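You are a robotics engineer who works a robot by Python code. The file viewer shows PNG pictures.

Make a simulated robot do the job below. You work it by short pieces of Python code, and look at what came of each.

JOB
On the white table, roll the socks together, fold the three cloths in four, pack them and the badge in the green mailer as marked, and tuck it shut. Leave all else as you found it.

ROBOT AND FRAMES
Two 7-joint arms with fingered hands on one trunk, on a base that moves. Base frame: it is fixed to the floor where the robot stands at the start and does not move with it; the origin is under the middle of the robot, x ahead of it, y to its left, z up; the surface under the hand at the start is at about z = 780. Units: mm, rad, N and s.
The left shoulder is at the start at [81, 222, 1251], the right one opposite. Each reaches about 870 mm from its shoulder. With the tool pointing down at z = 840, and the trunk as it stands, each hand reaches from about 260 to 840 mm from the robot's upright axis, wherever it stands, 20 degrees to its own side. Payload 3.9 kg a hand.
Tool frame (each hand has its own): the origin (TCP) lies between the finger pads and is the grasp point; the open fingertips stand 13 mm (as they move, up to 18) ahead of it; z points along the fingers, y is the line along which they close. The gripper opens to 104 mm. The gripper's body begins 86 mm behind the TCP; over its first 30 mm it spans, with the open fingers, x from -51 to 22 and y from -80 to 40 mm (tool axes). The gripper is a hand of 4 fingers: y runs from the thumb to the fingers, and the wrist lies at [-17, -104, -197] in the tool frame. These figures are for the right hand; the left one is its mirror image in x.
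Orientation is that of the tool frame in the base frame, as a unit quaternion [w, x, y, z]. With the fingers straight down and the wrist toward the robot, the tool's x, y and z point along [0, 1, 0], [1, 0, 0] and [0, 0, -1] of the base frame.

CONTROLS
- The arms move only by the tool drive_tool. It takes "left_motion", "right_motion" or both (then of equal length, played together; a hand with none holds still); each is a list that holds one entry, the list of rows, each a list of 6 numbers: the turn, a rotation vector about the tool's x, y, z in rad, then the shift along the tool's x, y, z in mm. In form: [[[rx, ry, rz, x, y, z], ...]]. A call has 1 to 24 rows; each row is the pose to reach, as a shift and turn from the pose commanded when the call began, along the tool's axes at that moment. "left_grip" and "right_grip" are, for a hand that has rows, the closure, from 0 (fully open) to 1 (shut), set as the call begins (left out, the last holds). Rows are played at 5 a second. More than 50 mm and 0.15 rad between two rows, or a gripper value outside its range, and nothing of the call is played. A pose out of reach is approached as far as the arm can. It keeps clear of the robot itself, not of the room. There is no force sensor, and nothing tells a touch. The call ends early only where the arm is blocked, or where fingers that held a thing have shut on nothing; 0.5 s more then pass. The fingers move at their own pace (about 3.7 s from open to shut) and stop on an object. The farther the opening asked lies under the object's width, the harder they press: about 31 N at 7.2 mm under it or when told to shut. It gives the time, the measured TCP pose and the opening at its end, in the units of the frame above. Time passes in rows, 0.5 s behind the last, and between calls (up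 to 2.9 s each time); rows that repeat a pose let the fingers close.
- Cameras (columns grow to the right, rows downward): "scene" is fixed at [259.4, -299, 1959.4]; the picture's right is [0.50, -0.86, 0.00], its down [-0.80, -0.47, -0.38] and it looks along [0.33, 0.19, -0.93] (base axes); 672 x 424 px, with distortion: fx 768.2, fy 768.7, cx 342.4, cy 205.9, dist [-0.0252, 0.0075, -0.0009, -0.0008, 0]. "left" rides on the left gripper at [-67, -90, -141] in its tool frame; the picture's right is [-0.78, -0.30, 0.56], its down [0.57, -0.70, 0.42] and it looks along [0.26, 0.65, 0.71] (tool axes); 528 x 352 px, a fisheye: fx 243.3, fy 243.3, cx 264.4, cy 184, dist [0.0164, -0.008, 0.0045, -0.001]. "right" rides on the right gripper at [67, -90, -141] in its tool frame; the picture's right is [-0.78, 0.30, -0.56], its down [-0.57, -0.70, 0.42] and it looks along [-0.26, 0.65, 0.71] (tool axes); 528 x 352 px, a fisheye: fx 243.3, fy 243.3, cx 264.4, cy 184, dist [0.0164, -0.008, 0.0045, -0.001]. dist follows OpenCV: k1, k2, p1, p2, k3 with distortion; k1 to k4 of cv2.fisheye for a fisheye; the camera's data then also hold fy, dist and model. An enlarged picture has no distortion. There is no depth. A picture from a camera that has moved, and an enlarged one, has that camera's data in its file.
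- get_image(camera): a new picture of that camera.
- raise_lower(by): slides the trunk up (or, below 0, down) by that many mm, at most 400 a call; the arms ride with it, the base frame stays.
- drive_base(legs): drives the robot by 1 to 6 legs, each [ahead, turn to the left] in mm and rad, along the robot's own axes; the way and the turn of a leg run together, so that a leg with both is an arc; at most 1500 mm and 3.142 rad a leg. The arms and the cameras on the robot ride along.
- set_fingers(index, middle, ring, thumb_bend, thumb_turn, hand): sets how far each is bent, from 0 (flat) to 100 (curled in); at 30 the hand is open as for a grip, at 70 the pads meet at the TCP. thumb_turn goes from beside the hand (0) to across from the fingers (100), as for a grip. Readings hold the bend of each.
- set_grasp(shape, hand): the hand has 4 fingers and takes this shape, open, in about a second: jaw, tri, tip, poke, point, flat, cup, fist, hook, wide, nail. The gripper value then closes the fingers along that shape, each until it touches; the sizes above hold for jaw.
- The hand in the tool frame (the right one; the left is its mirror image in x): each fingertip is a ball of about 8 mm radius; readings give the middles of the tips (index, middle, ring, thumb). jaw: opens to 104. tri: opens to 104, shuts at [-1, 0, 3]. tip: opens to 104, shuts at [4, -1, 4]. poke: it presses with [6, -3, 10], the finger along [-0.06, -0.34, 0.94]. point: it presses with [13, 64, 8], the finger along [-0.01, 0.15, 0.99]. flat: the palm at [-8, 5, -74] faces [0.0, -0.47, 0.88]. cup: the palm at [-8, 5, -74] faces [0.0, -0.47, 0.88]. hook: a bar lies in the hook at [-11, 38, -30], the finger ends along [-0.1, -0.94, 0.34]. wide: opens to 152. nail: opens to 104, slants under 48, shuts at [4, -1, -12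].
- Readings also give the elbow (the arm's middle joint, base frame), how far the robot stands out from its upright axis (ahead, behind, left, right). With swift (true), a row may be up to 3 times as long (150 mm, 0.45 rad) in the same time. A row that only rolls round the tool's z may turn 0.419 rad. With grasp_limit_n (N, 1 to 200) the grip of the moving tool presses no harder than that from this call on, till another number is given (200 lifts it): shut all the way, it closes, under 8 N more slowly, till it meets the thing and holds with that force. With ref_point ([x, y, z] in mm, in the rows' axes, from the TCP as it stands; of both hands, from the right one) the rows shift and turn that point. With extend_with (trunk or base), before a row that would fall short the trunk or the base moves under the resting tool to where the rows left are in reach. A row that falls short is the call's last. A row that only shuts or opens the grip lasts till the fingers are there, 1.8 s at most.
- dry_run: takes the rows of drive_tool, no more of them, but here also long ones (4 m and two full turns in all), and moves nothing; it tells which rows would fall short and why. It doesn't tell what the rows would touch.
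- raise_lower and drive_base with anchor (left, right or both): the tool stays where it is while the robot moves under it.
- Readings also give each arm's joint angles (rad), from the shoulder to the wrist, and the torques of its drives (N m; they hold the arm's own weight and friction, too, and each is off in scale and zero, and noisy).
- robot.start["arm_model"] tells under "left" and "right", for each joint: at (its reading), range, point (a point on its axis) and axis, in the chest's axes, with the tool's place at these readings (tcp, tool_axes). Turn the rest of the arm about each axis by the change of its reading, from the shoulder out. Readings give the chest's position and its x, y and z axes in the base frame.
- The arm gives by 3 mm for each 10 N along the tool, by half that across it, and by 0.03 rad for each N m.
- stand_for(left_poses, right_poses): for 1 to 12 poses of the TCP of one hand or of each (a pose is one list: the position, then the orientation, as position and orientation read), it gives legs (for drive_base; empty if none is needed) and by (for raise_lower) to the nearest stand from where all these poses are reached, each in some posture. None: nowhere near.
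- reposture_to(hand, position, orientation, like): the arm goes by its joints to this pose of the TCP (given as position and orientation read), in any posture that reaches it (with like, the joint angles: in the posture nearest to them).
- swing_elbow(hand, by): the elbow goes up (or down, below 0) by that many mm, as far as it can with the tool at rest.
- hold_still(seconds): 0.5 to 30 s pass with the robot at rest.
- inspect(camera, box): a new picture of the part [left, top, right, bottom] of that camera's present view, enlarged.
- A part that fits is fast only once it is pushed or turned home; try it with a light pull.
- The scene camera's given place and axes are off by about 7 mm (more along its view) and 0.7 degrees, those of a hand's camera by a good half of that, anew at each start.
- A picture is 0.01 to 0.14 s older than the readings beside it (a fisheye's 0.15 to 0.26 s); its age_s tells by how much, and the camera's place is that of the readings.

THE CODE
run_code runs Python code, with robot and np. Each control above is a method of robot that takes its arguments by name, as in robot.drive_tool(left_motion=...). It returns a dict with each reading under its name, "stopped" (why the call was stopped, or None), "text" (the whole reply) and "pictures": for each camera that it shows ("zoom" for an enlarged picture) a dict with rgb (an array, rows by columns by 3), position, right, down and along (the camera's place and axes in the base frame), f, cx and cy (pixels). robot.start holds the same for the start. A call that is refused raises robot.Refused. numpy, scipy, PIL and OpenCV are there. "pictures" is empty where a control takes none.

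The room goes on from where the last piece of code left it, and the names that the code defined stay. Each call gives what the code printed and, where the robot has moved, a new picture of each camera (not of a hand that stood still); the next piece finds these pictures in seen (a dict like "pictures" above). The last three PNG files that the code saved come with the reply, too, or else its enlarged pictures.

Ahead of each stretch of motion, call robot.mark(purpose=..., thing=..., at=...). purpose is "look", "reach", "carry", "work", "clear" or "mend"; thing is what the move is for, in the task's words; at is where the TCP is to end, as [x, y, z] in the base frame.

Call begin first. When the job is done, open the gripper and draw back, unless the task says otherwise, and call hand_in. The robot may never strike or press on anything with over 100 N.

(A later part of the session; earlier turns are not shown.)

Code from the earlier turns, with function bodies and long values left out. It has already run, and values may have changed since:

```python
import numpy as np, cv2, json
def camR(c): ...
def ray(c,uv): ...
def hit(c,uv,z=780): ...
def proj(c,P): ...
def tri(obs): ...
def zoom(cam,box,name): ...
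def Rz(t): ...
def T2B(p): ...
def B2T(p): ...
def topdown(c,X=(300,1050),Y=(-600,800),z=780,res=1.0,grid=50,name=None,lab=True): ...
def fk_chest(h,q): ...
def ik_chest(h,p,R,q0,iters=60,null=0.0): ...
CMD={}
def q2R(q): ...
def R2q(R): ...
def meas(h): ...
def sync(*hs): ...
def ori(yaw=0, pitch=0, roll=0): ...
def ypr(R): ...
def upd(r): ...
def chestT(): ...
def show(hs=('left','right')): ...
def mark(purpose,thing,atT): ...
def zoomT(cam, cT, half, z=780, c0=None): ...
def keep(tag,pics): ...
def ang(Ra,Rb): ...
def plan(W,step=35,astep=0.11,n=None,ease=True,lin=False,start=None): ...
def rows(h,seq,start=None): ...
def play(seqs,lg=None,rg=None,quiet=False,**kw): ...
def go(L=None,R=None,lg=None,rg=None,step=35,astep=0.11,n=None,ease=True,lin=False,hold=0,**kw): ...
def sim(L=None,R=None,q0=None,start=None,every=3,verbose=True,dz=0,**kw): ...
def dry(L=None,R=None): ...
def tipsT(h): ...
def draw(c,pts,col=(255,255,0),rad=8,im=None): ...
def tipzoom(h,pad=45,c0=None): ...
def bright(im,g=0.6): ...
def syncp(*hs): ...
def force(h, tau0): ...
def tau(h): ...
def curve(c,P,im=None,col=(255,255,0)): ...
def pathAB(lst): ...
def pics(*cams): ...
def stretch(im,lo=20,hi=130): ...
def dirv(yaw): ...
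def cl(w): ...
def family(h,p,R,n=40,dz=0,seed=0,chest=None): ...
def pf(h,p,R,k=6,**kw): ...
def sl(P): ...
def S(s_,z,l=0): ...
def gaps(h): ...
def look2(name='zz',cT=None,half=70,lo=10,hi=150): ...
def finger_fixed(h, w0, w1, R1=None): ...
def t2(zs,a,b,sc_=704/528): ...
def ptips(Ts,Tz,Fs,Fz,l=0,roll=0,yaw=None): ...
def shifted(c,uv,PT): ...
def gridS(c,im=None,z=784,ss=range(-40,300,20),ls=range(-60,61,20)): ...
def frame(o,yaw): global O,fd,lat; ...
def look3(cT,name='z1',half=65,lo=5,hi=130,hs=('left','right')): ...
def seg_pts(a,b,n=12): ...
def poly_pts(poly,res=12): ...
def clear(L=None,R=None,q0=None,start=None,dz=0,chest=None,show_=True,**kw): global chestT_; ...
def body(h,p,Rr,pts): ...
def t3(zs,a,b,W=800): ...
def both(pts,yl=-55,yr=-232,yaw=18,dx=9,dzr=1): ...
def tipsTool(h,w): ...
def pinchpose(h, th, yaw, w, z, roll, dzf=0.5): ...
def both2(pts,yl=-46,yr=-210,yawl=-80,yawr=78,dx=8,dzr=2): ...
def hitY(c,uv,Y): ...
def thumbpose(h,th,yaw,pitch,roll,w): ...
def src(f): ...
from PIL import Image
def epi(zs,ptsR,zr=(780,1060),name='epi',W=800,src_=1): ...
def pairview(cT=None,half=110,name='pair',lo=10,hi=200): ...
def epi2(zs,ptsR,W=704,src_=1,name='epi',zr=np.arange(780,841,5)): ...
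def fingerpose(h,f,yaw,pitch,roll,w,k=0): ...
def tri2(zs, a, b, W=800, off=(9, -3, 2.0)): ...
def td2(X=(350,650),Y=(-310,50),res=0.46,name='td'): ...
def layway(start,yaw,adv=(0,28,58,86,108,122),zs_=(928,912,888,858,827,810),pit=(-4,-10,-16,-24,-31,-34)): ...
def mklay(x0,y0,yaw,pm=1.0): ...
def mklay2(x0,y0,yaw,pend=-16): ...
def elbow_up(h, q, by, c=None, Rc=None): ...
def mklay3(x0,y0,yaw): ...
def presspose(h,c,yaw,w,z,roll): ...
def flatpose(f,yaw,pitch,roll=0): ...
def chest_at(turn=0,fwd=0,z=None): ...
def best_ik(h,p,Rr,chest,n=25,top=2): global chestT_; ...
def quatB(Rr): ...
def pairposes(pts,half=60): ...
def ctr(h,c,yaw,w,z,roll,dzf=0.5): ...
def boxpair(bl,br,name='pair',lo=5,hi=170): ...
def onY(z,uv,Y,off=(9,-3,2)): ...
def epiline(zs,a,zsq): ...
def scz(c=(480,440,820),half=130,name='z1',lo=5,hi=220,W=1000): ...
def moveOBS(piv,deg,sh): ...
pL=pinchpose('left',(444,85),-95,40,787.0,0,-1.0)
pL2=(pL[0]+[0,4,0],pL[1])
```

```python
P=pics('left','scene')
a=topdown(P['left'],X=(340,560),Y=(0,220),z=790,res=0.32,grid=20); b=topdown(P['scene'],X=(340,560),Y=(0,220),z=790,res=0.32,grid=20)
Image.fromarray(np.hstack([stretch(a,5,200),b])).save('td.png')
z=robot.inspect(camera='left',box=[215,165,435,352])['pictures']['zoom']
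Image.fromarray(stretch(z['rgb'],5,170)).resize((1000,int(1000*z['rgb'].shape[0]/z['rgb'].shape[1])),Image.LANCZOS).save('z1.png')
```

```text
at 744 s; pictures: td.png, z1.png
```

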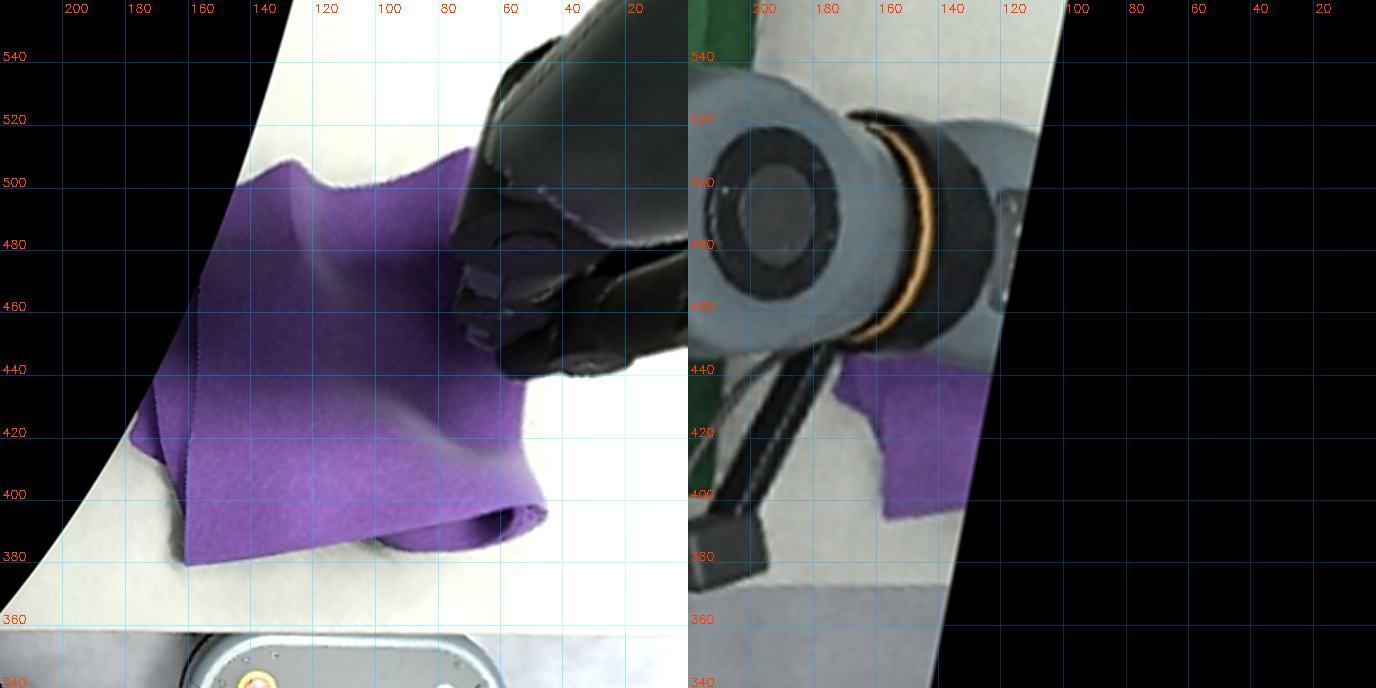

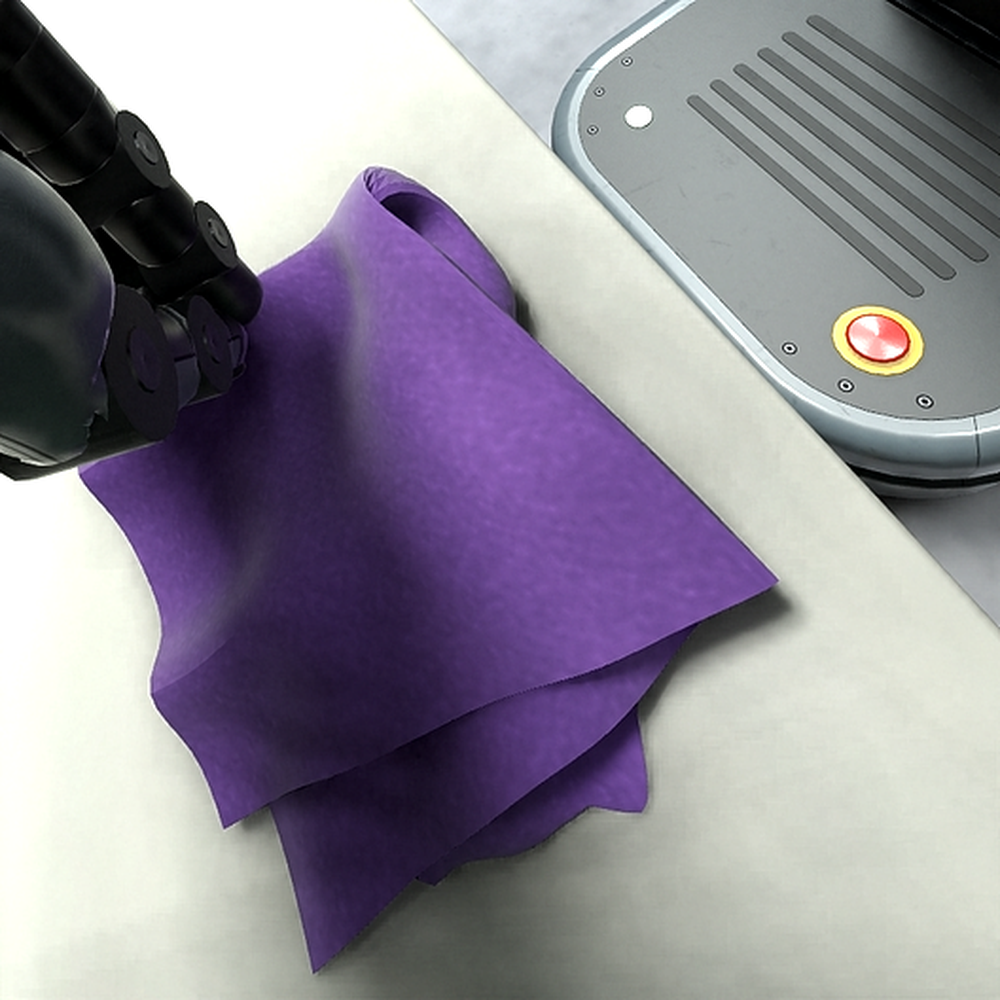

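```python
sc=1000/z['rgb'].shape[1]
for nm,uv,zz in [('top near',(778,580),800),('top far',(224,828),792),('2nd far',(314,973),788),('bot near',(645,810),786),('kink',(595,808),786),('notch',(432,885),784),('notch2',(415,878),784),('fold near',(372,170),810),('far edge',(80,472),795),('hump',(152,692),800)]:
    print(nm,B2T(hit(z,np.array(uv)/sc,zz)).round())
zr=zoomT('right',(450,110,790),85,z=790)
Image.fromarray(stretch(zr['rgb'],5,200)).resize((1000,int(1000*zr['rgb'].shape[0]/zr['rgb'].shape[1])),Image.LANCZOS).save('z1.png')
```

```text
top near [379. 161. 800.]
top far [498. 156. 792.]
2nd far [490. 181. 788.]
bot near [420. 180. 786.]
kink [427. 177. 786.]
notch [463. 177. 784.]
notch2 [466. 175. 784.]
fold near [393.  60. 810.]
far edge [508.  73. 795.]
hump [501. 129. 800.]
at 744 s; pictures: z1.png
```

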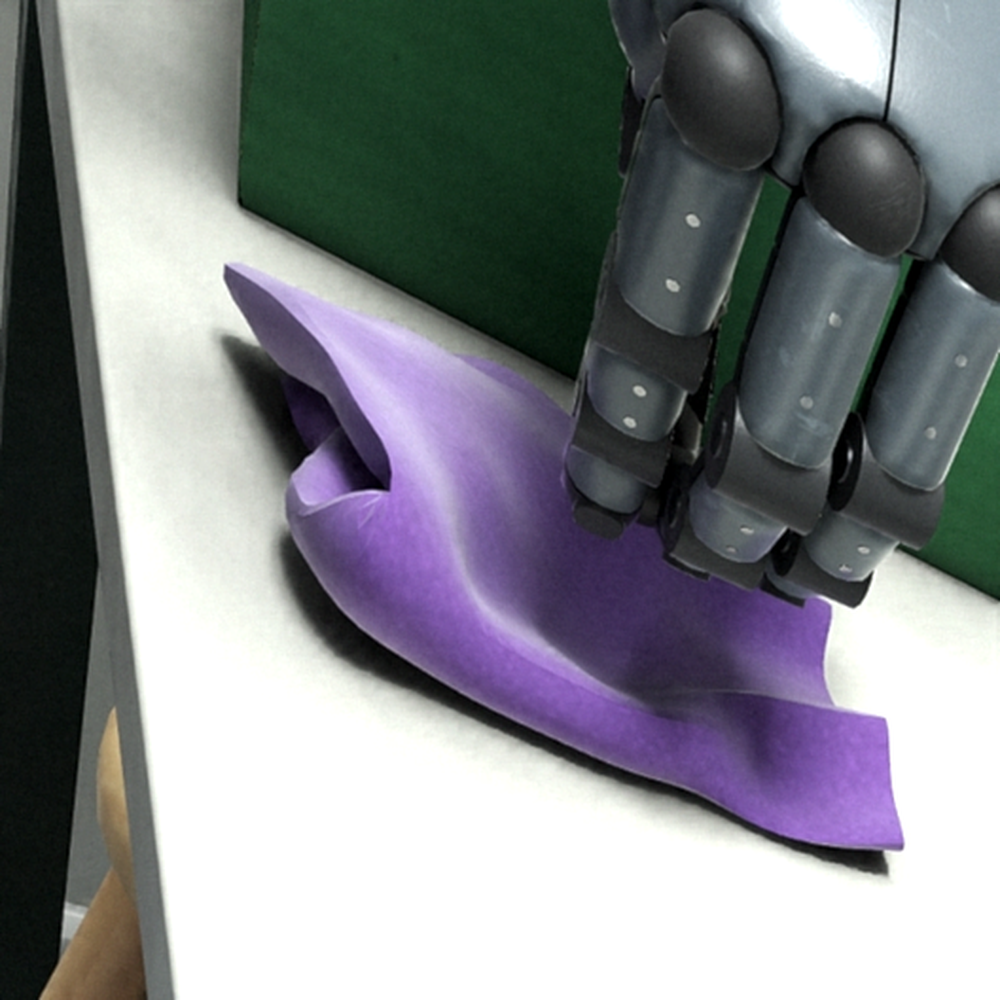

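```python
pL=pinchpose('left',(445,107),-93,54,787.5,0,-1.5)
print(pL[0],ypr(pL[1])); print((tipsTool('left',54)@pL[1].T+pL[0]).round(1))
r=clear(L=[pL,(pL[0]+[1,20,0],pL[1])])
mark('mend','purple cloth',pL[0])
go(L=[(pL[0]+[0,0,36],pL[1])],n=3,hold=5,lg=cl(54),quiet=True)
go(L=[pL],n=3)
print(tipsT('left').round(1))
zs=pairview((445,70,795),half=60,name='pair',lo=5,hi=200)
```

```text
[443.1  71.6 790.5] [-93.   -0.4   0. ]
[[432.4  37.6 786.9]
 [452.8  36.1 786. ]
 [473.3  36.  789.9]
 [445.  107.  787.5]]
left n 2 ikerr 0.0 margin 1.11 (2, 0) {'lid': (37, 'wrist', 0), 'walls': (34, 'wrist', 1), 'cab': (160, 'elbow', 1)} q [0.09, 0.72, -0.73, 1.29, -1.61, 0.89, 1.43] elb [ 207.7  332.1 1164.1]
arms (344, 'fing', 'fing', 0)
left p [443.3  69.7 794.3] ypr [-93.1  -0.2   0.2] w 53.7 dcmd [ 0.2 -2.   3.8] elb [ 212.2  327.6 1161. ] q [0.1, 0.7, -0.75, 1.31, -1.64, 0.87, 1.49]
chest [  80.1  -63.9 1391.3] head -1.4 t 747.1 stopped None
[[431.4  35.5 790. ]
 [451.9  35.2 791.2]
 [473.5  33.2 794.6]
 [444.5 106.  790.9]]
at 747 s; pictures: scene, left, pair.png
```

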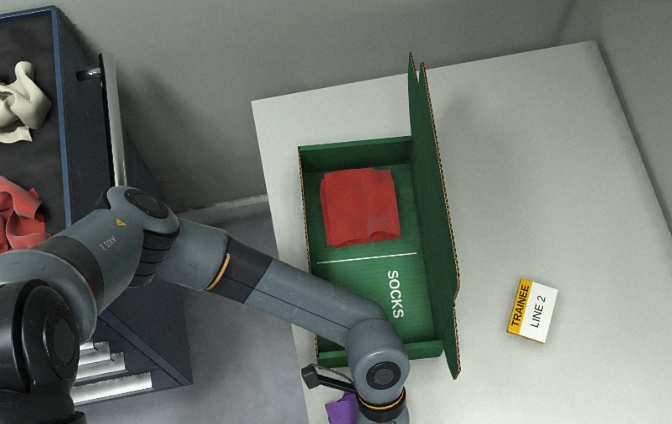

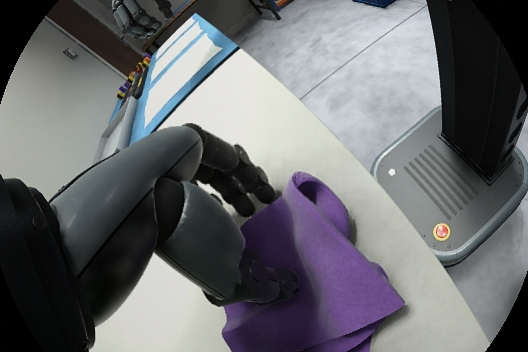

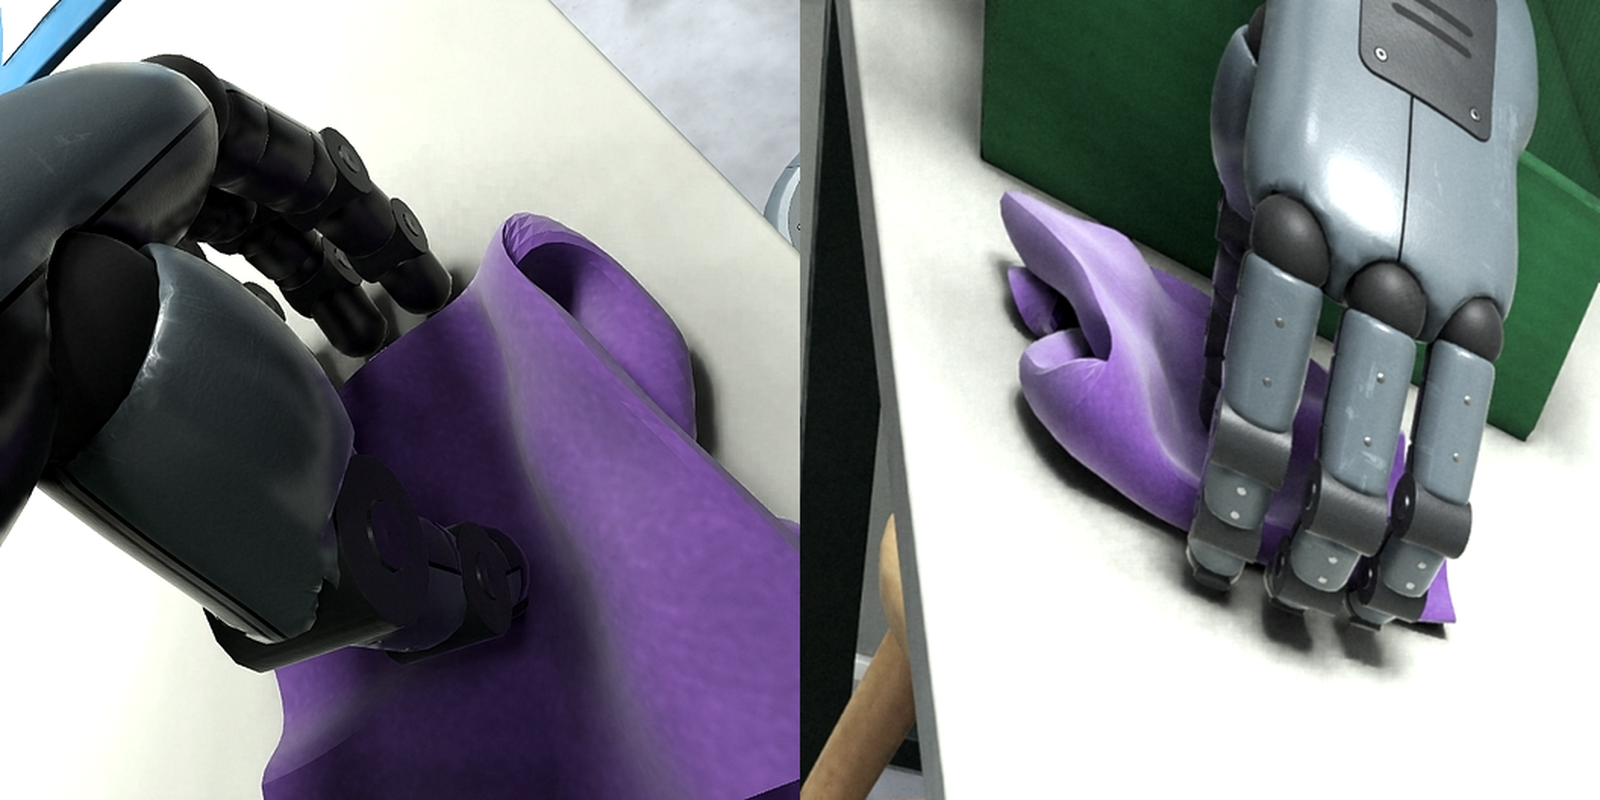

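```python
p0=pinchpose('left',(445,107),-93,54,787.8,0,-5.0); print(ypr(p0[1]))
go(L=[p0],n=1)
print(tipsT('left').round(1))
dy=np.array([1.0,20,0])
seq=[(p0[0]+dy*min(1,(i+1)/7),p0[1]) for i in range(10)]
play({'left':seq},lg=1.0,grasp_limit_n=16)
print(gaps('left'))
zs=pairview((445,85,805),half=60,name='pair',lo=5,hi=200)
```

```text
[-93.   -3.2   0. ]
left p [443.4  68.9 794. ] ypr [-93.2  -2.5   0.1] w 52.2 dcmd [ 0.2 -2.6  5. ] elb [ 217.   328.7 1163. ] q [0.12, 0.71, -0.77, 1.33, -1.7, 0.86, 1.56]
chest [  80.2  -63.6 1391.2] head -1.4 t 747.9 stopped None
[[431.4  35.  788.4]
 [451.9  34.6 789.6]
 [473.5  32.4 792.9]
 [445.2 104.  792.1]]
left p [445.1  87.8 794.1] ypr [-93.   -3.1   0. ] w 7.0 dcmd [ 1.  -3.7  5.1] elb [ 214.6  334.8 1168. ] q [0.11, 0.74, -0.76, 1.32, -1.67, 0.87, 1.52]
chest [  80.3  -64.3 1391.2] head -1.4 t 750.5 stopped None
[15.1 11.3 20.4]
at 751 s; pictures: scene, left, pair.png
```

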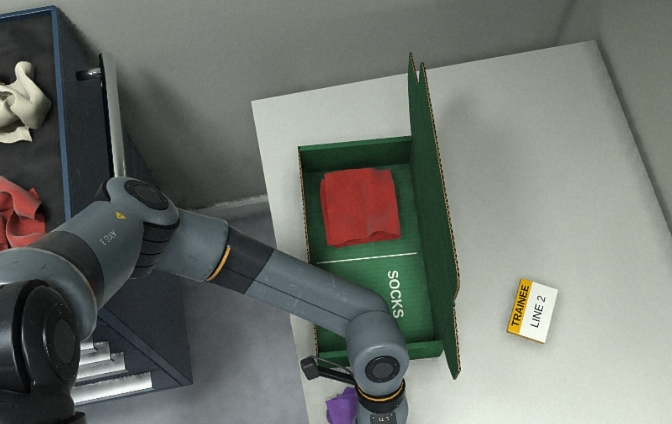

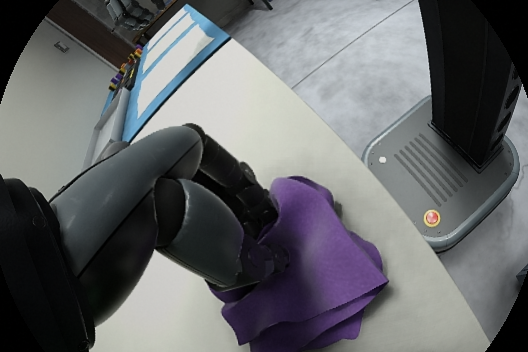

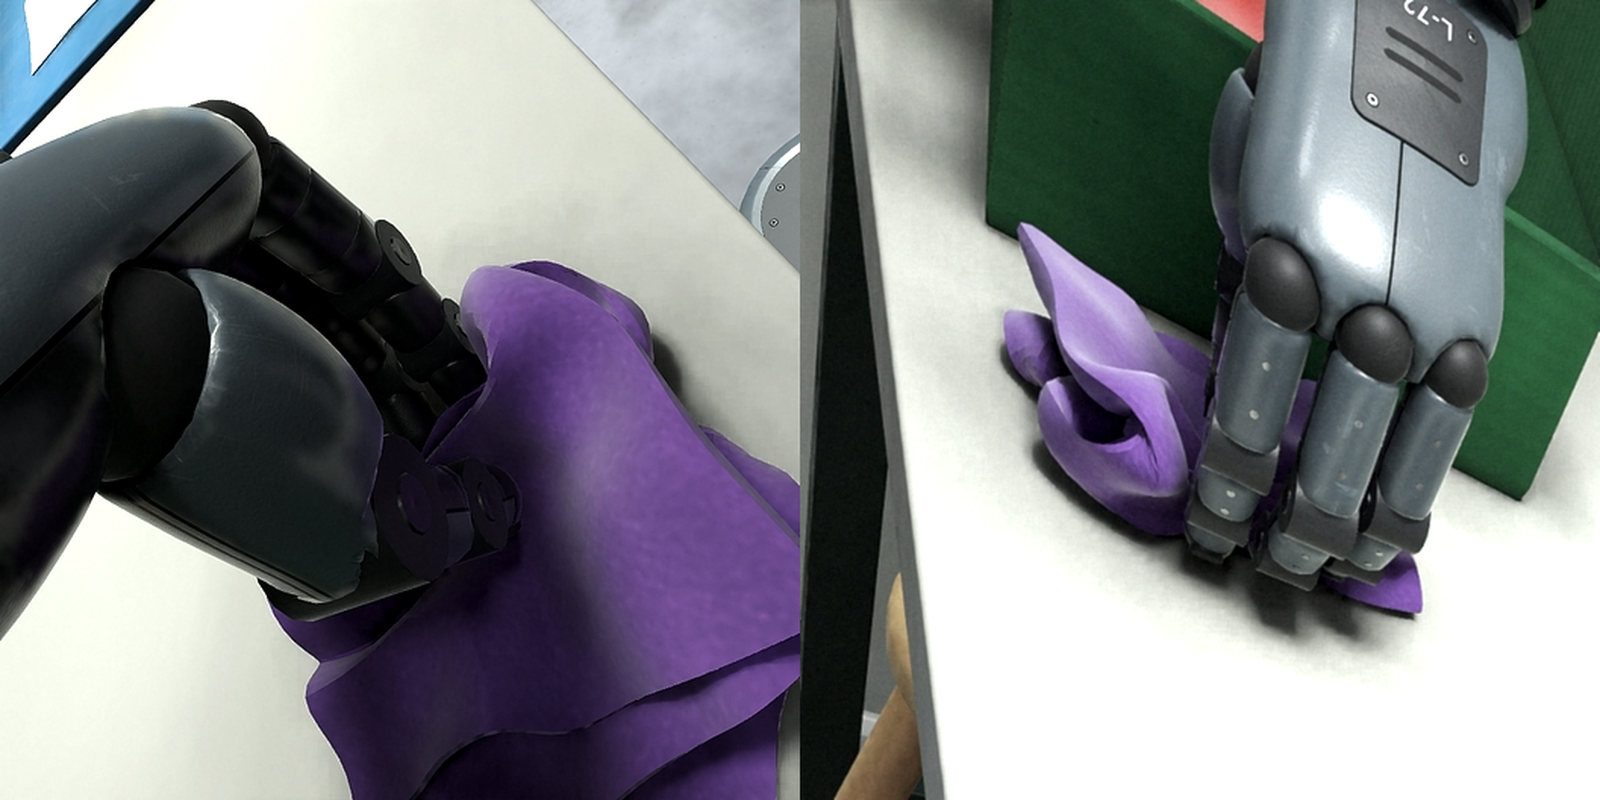

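```python
mark('carry','purple cloth',(510,447,820))
go(L=[((444,92,812),ori(-93,-2,0)),((442,96,860),ori(-92,0,0)),((440,98,915),ori(-88,0,0))],step=24)
print(gaps('left'))
zs=pairview((442,98,865),half=80,name='pair',lo=5,hi=200)
```

```text
left p [440.1  97.2 915.9] ypr [-88.1  -0.1  -0. ] w 0.0 dcmd [ 0.1 -0.8  0.9] elb [ 189.3  390.6 1219.9] q [0.01, 1.0, -0.61, 1.75, -1.62, 0.93, 1.8]
chest [  81.1  -63.5 1391.5] head -1.4 t 752.7 stopped None
[ 6.1  6.7 18.5]
at 753 s; pictures: scene, left, pair.png
```

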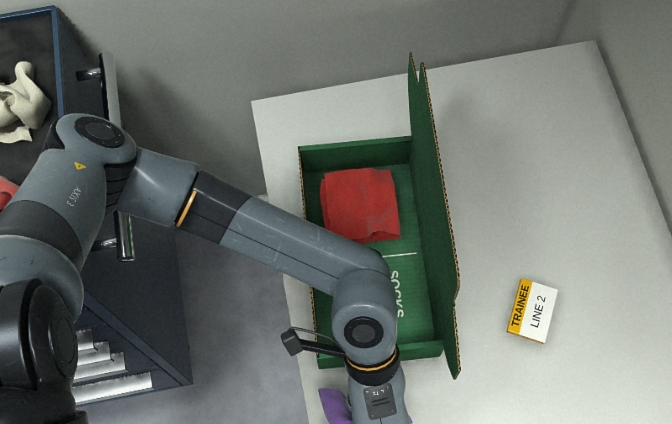

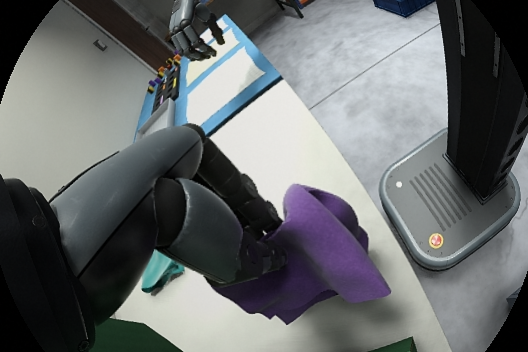

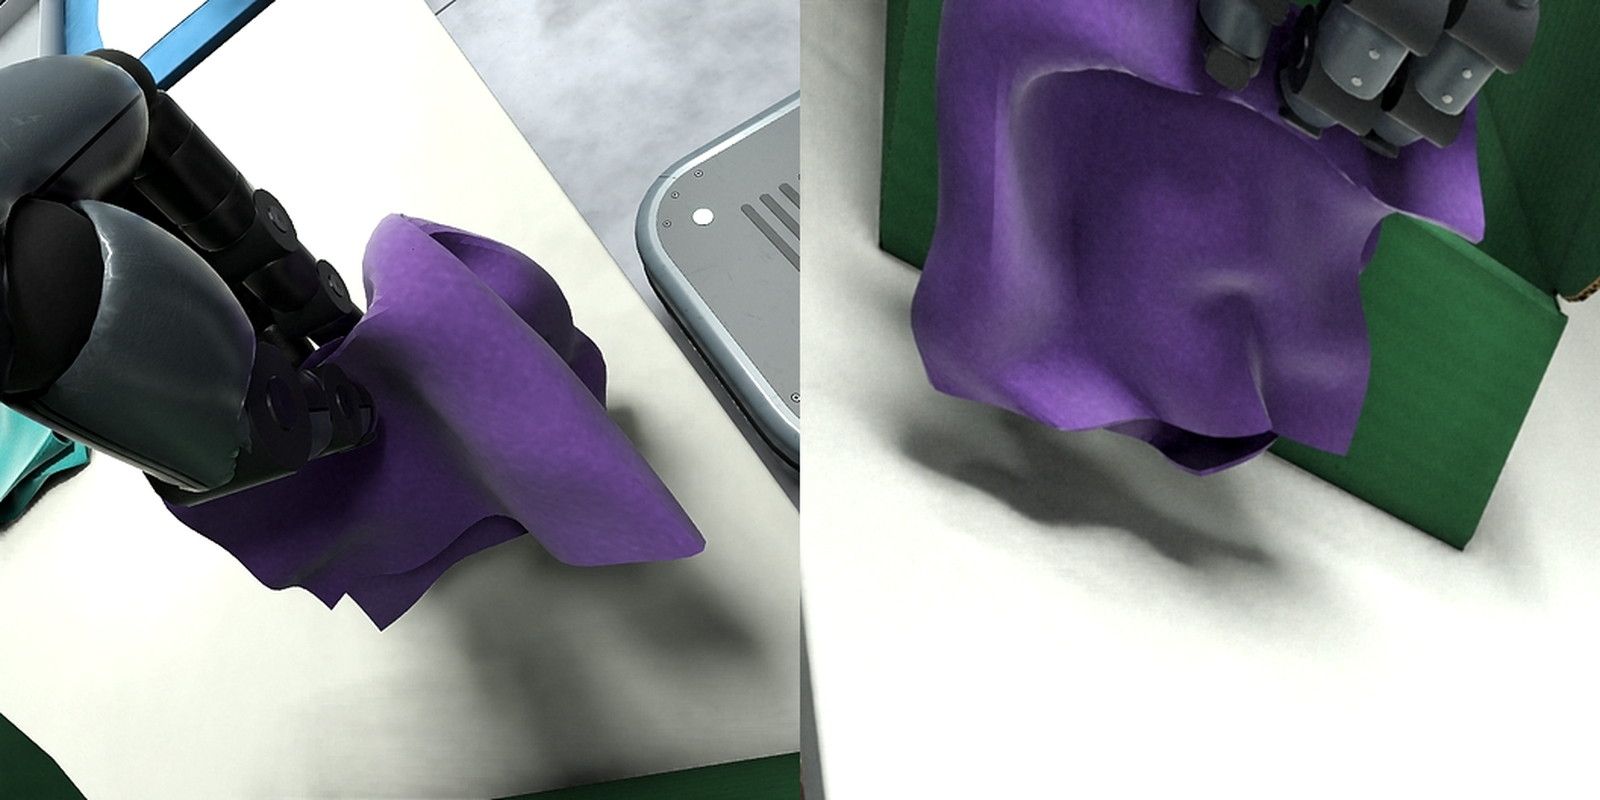

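```python
BY=-5.6
def bx(u,v,z):  # u: from the front wall inward, v: left of the CLOTHS half's middle
    d=dirv(BY); return (413+d[0]*u-d[1]*v,455+d[1]*u+d[0]*v,z)
car=[((445,125,985),ori(-70,0,0)),((450,200,1000),ori(-48,0,0)),((432,320,1000),ori(-22,0,0)),(bx(-32,0,992),ori(BY,0,0))]
comb=[(bx(-30,0,945),ori(BY,0,0)),(bx(6,0,936),ori(BY,0,0)),(bx(43,0,922),ori(BY,0,0)),(bx(74,0,899),ori(BY,0,0))]
r=clear(L=car+comb,step=40)
t=dry(L=car+comb)
if 'every row' in t:
    go(L=car,step=45,quiet=True)
    go(L=comb,step=24)
    print(gaps('left'))
    a=scz((470,450,850),120)
```

```text
left n 20 ikerr 0.1 margin 0.12 (1, 14) {'lid': (40, 'fing', 6), 'walls': (50, 'thumb', 18), 'cab': (179, 'elbow', 19)} q [-0.44, 1.09, -0.09, 1.36, -1.36, 0.44, 2.3] elb [  93.1  412.1 1264.2]
arms (352, 'fing', 'fing', 0)
every row is in reach
left fingertips at the last pose, as now bent (base frame): [[654.0, -77.0, 895.0], [669.0, -66.0, 894.0], [683.0, -53.0, 898.0], [649.0, -55.0, 895.0]]
left p [488.1 447.  899.1] ypr [-5.7  0.  -0.3] w 0.0 dcmd [ 1.4 -0.7  0.1] elb [  91.6  410.2 1260.2] q [-0.44, 1.08, -0.07, 1.36, -1.38, 0.46, 2.31]
chest [  81.2  -63.4 1390.3] head -1.4 t 759.7 stopped None
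[ 6.9  4.6 14.4]
at 760 s; pictures: scene, left, z1.png
```

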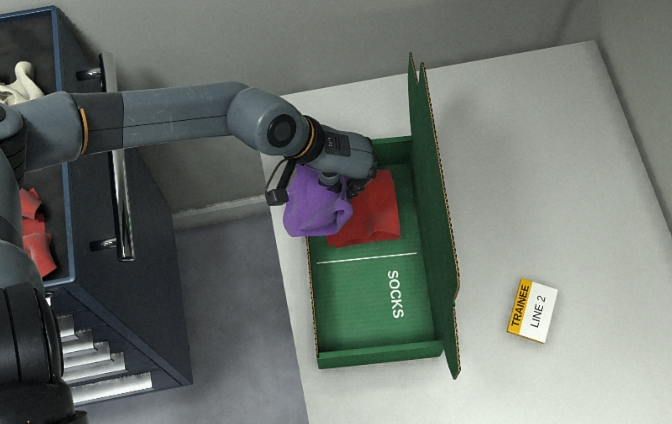

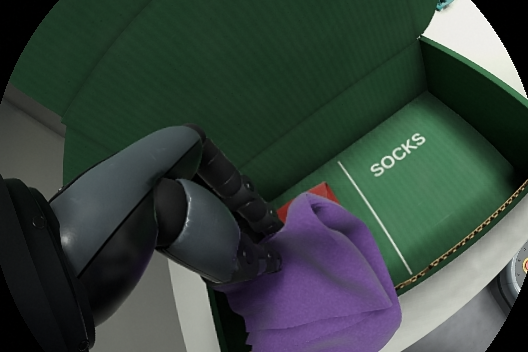

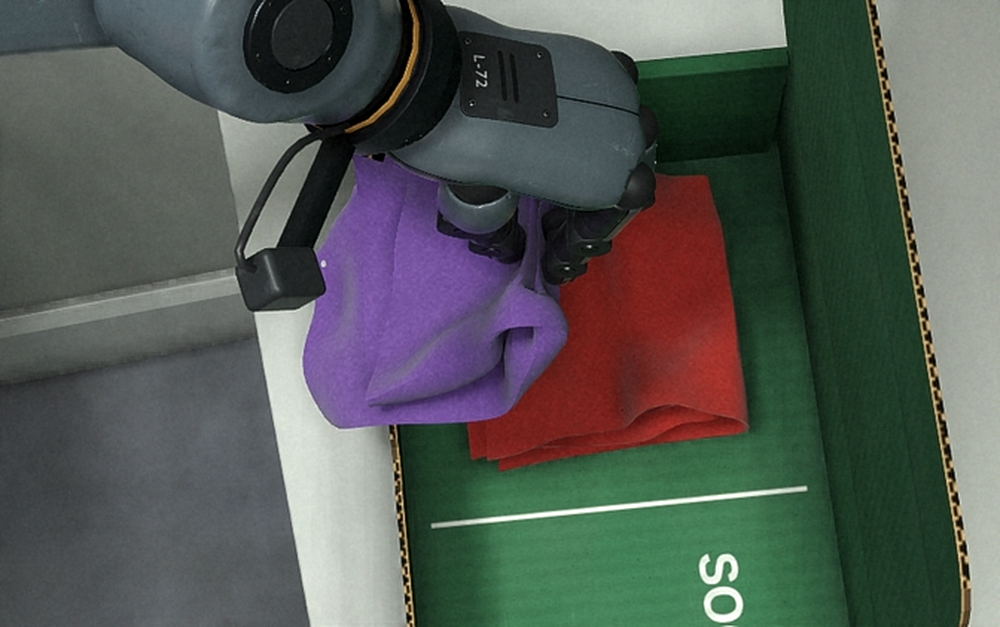

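```python
comb2=[(bx(104,2,880),ori(BY,1,0)),(bx(122,3,852),ori(BY,3,0)),(bx(126,3,830),ori(BY,4,0)),(bx(126,3,816),ori(BY,4,0))]
r2=clear(L=comb2,step=20)
go(L=comb2,step=20)
a=scz((490,450,800),100)
zl=zoomT('left',(490,420,800),70,z=800)
Image.fromarray(stretch(zl['rgb'],5,150)).resize((900,int(900*zl['rgb'].shape[0]/zl['rgb'].shape[1])),Image.LANCZOS).save('z2.png')
```

```text
left n 7 ikerr 0.2 margin 0.69 (7, 0) {'lid': (6, 'fing', 4), 'walls': (10, 'fing', 6), 'cab': (125, 'elbow', 6)} q [-0.14, 0.76, -0.1, 0.94, -1.3, 0.47, 1.89] elb [ 152.1  356.1 1177.9]
arms (471, 'upper', 'upper', 6)
left p [540.2 444.6 816.1] ypr [-5.7  3.6 -0.3] w 0.0 dcmd [ 1.5 -1.   0.1] elb [ 153.9  358.  1179.9] q [-0.13, 0.77, -0.12, 0.94, -1.29, 0.47, 1.9]
chest [  81.3  -63.6 1390.3] head -1.4 t 764.1 stopped None
at 764 s; pictures: scene, left, z1.png, z2.png
```

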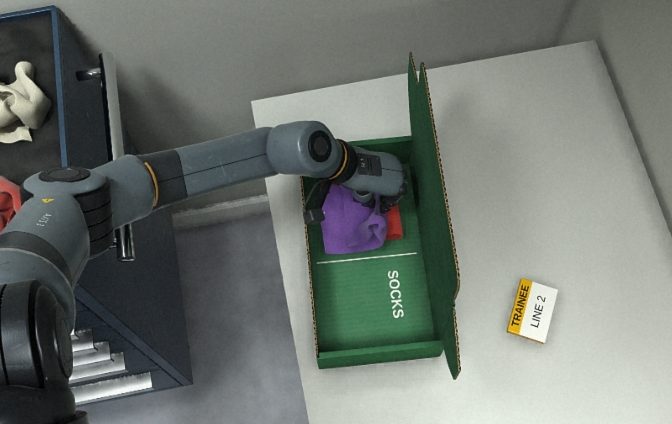

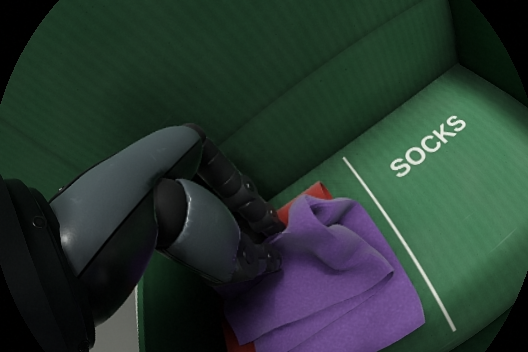

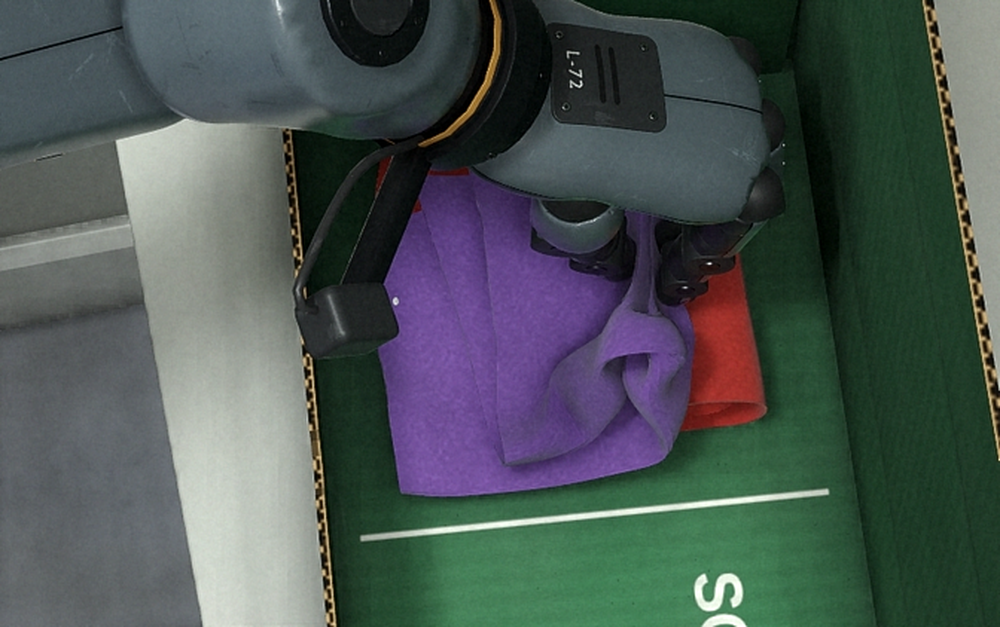

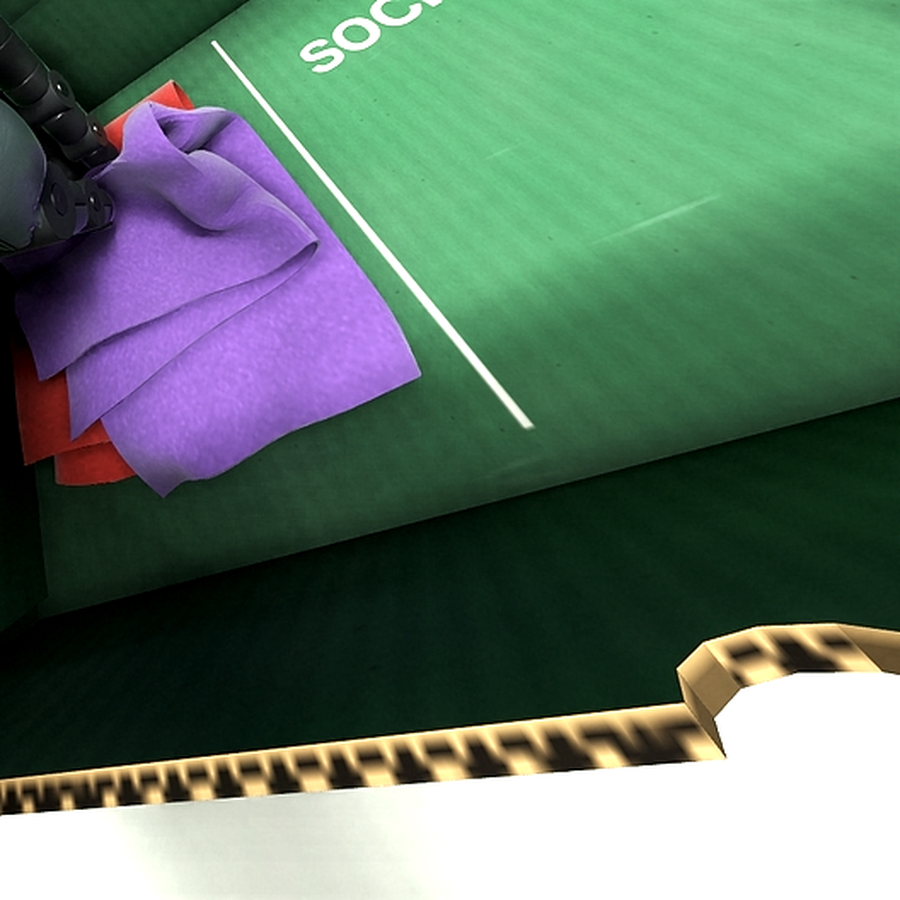

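```python
mark('work','purple cloth',bx(106,3,811))
go(L=[(bx(126,3,811),ori(BY,4,0))],n=1,quiet=True)
print(tipsT('left').round(1))
seq=[(np.array(bx(126-19*min(1,(i+1)/7),3,811)),ori(BY,4,0)) for i in range(8)]
play({'left':seq},lg=cl(43))
print(tipsT('left').round(1))
a=scz((490,450,800),100)
zl=zoomT('left',(490,430,800),70,z=800)
Image.fromarray(stretch(zl['rgb'],5,150)).resize((900,int(900*zl['rgb'].shape[0]/zl['rgb'].shape[1])),Image.LANCZOS).save('z2.png')
```

```text
[[541.5 437.5 807.4]
 [544.9 455.8 806.6]
 [545.4 474.6 810.6]
 [524.5 452.8 806.9]]
left p [521.2 446.6 811.2] ypr [-5.7  4.2 -0.3] w 41.5 dcmd [ 1.4 -1.   0.2] elb [ 137.5  352.  1174.9] q [-0.18, 0.74, -0.06, 0.96, -1.29, 0.48, 1.84]
chest [  81.   -63.5 1390.8] head -1.4 t 766.3 stopped None
[[549.2 434.1 809.6]
 [551.6 455.2 809.1]
 [553.1 476.1 813.2]
 [491.7 449.6 805.7]]
at 766 s; pictures: scene, left, z1.png, z2.png
```

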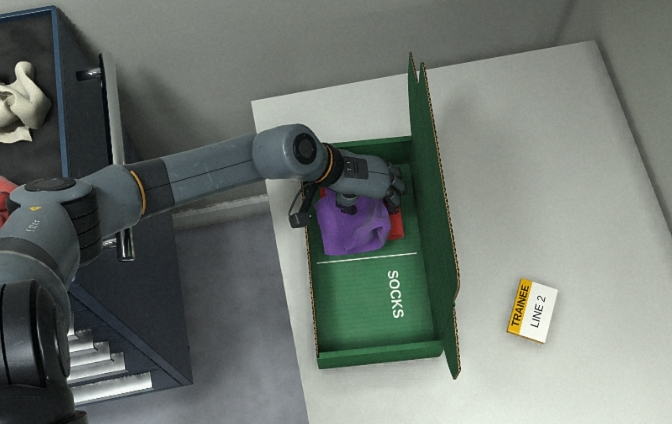

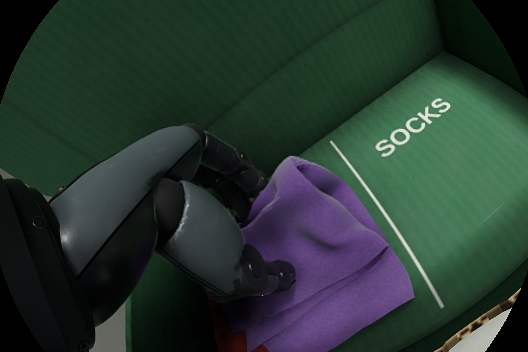

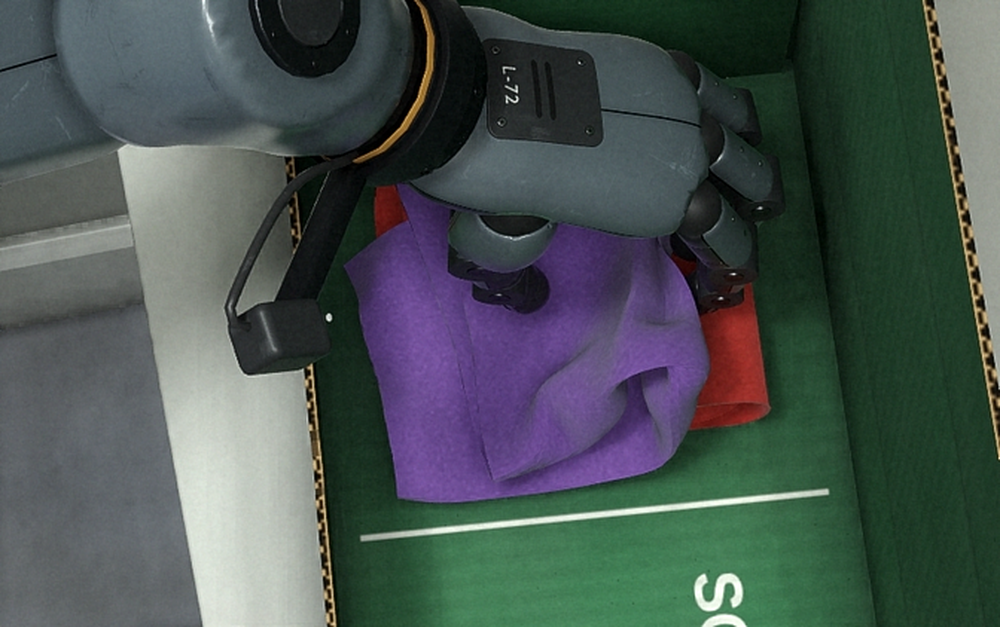

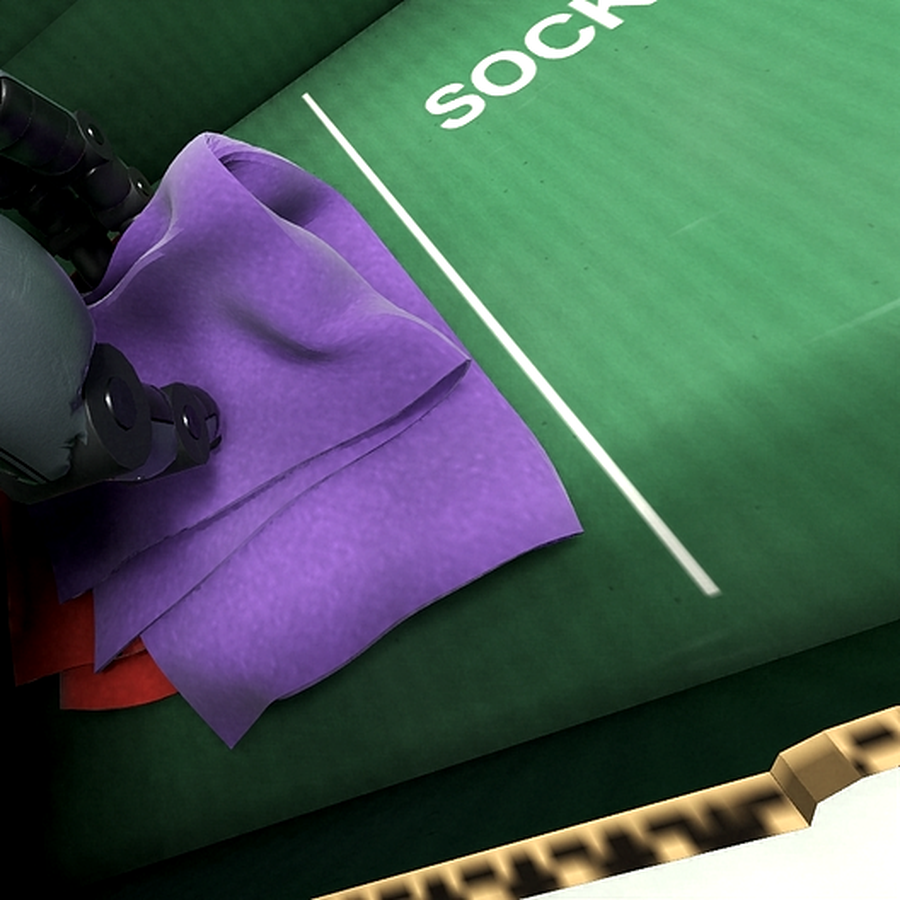

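```python
P=pics('left','scene')
a=topdown(P['left'],X=(400,610),Y=(350,560),z=795,res=0.28,grid=20); b=topdown(P['scene'],X=(410,620),Y=(358,568),z=795,res=0.28,grid=20)
Image.fromarray(np.hstack([stretch(a,5,150),stretch(b,5,220)])).save('td.png')
z=robot.inspect(camera='left',box=[190,230,400,352])['pictures']['zoom']
Image.fromarray(stretch(z['rgb'],2,120)).resize((1200,int(1200*z['rgb'].shape[0]/z['rgb'].shape[1])),Image.LANCZOS).save('z1.png')
```

```text
at 766 s; pictures: td.png, z1.png
```

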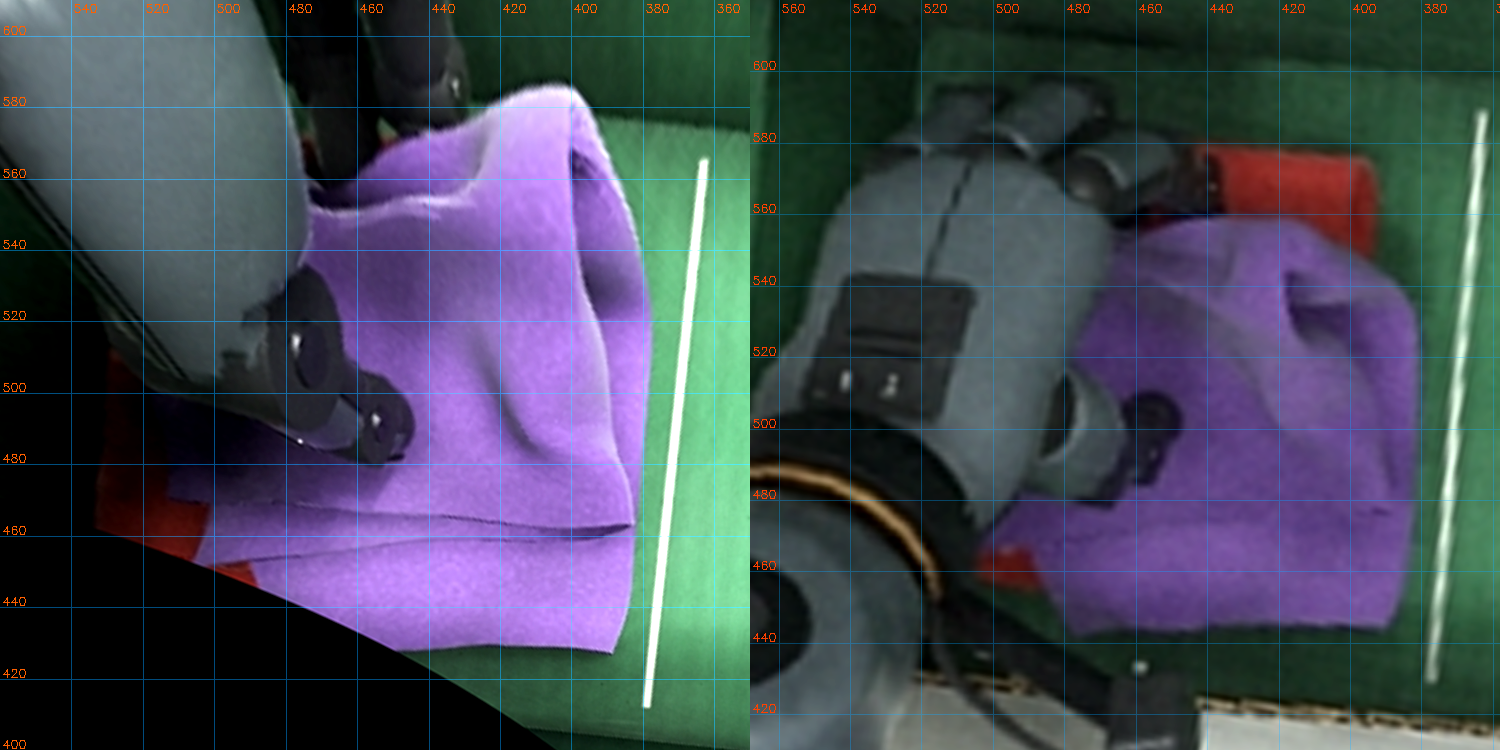

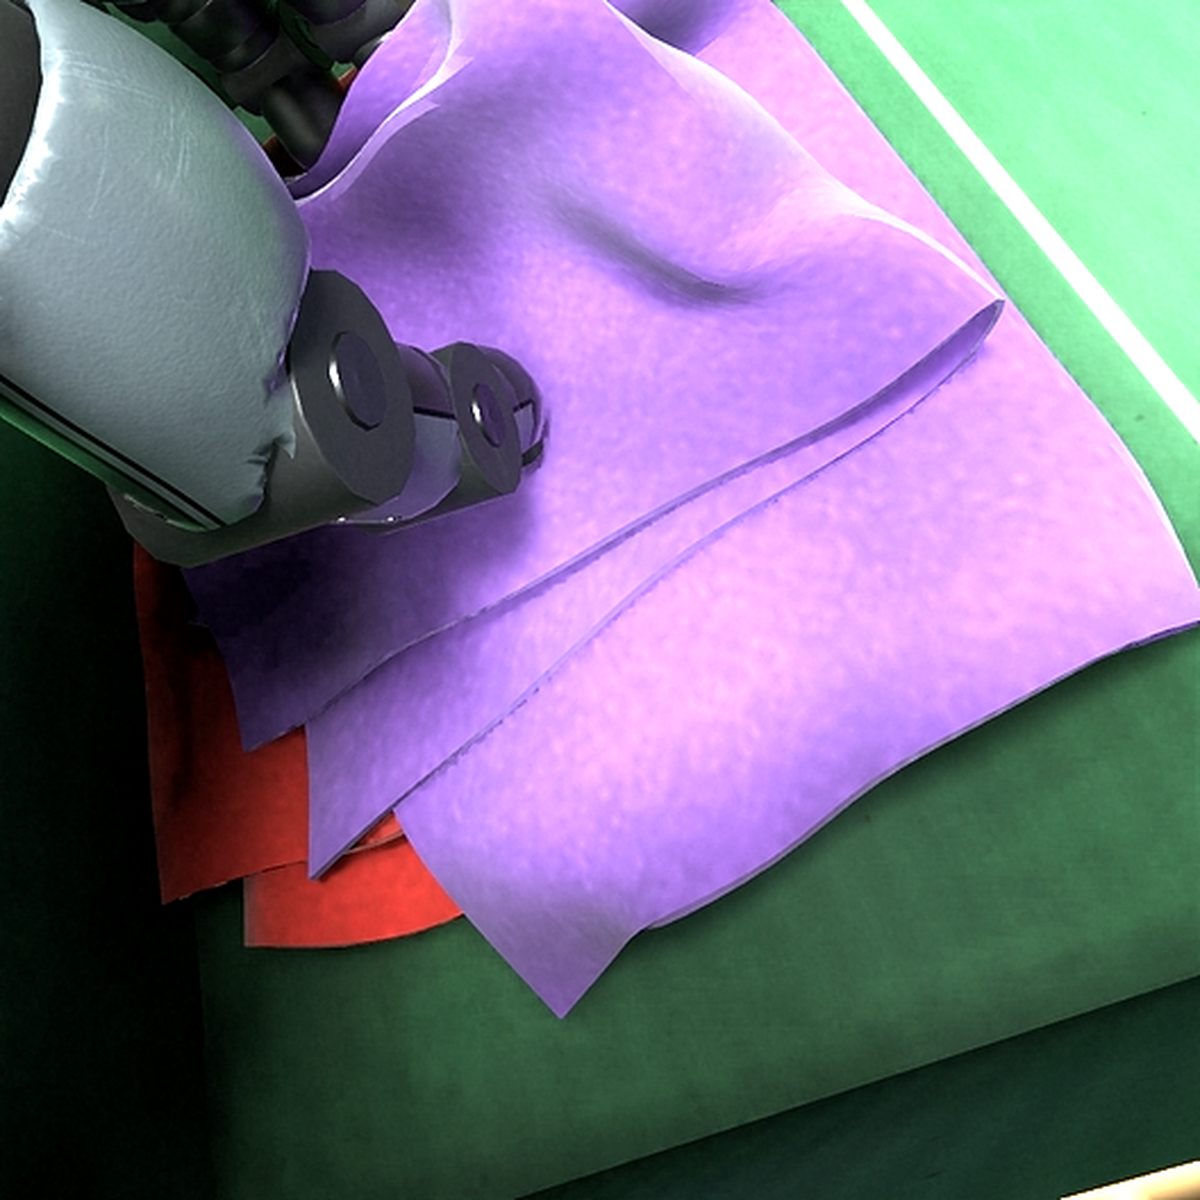

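```python
d=dirv(BY)
T0=np.array([492,440,806]); 
Lw=[thumbpose('left',(492,446,812),BY,2,0,43),thumbpose('left',(494,428,812),BY,2,0,43),thumbpose('left',(494,428,799.5),BY,2,0,43)]
go(L=Lw,n=4,ease=False,quiet=True)
print(tipsT('left').round(1),meas('left')[0]-CMD['left'][0])
go(L=[thumbpose('left',(482,429,799.5),BY,2,0,43)],n=3)
def td3(X=(400,610),Y=(350,560),z=795,res=0.28,name='td'):
    P=pics('left','scene')
    a=topdown(P['left'],X=X,Y=Y,z=z,res=res,grid=20); b=topdown(P['scene'],X=(X[0]+10,X[1]+10),Y=(Y[0]+8,Y[1]+8),z=z,res=res,grid=20)
    Image.fromarray(np.hstack([stretch(a,5,170),stretch(b,5,220)])).save(name+'.png'); return P
P=td3()
```

```text
[[551.6 411.5 802.1]
 [555.  432.1 801.8]
 [556.6 453.  806. ]
 [495.  426.6 800.4]] [ 1.1 -1.6  1.2]
left p [513.4 424.4 804.7] ypr [-5.7  2.2 -0.1] w 41.2 dcmd [ 1.7 -1.7  1. ] elb [ 130.9  358.  1181. ] q [-0.21, 0.77, -0.13, 1.03, -1.35, 0.42, 1.97]
chest [  80.9  -63.5 1390.9] head -1.4 t 768.7 stopped None
at 769 s; pictures: scene, left, td.png
```

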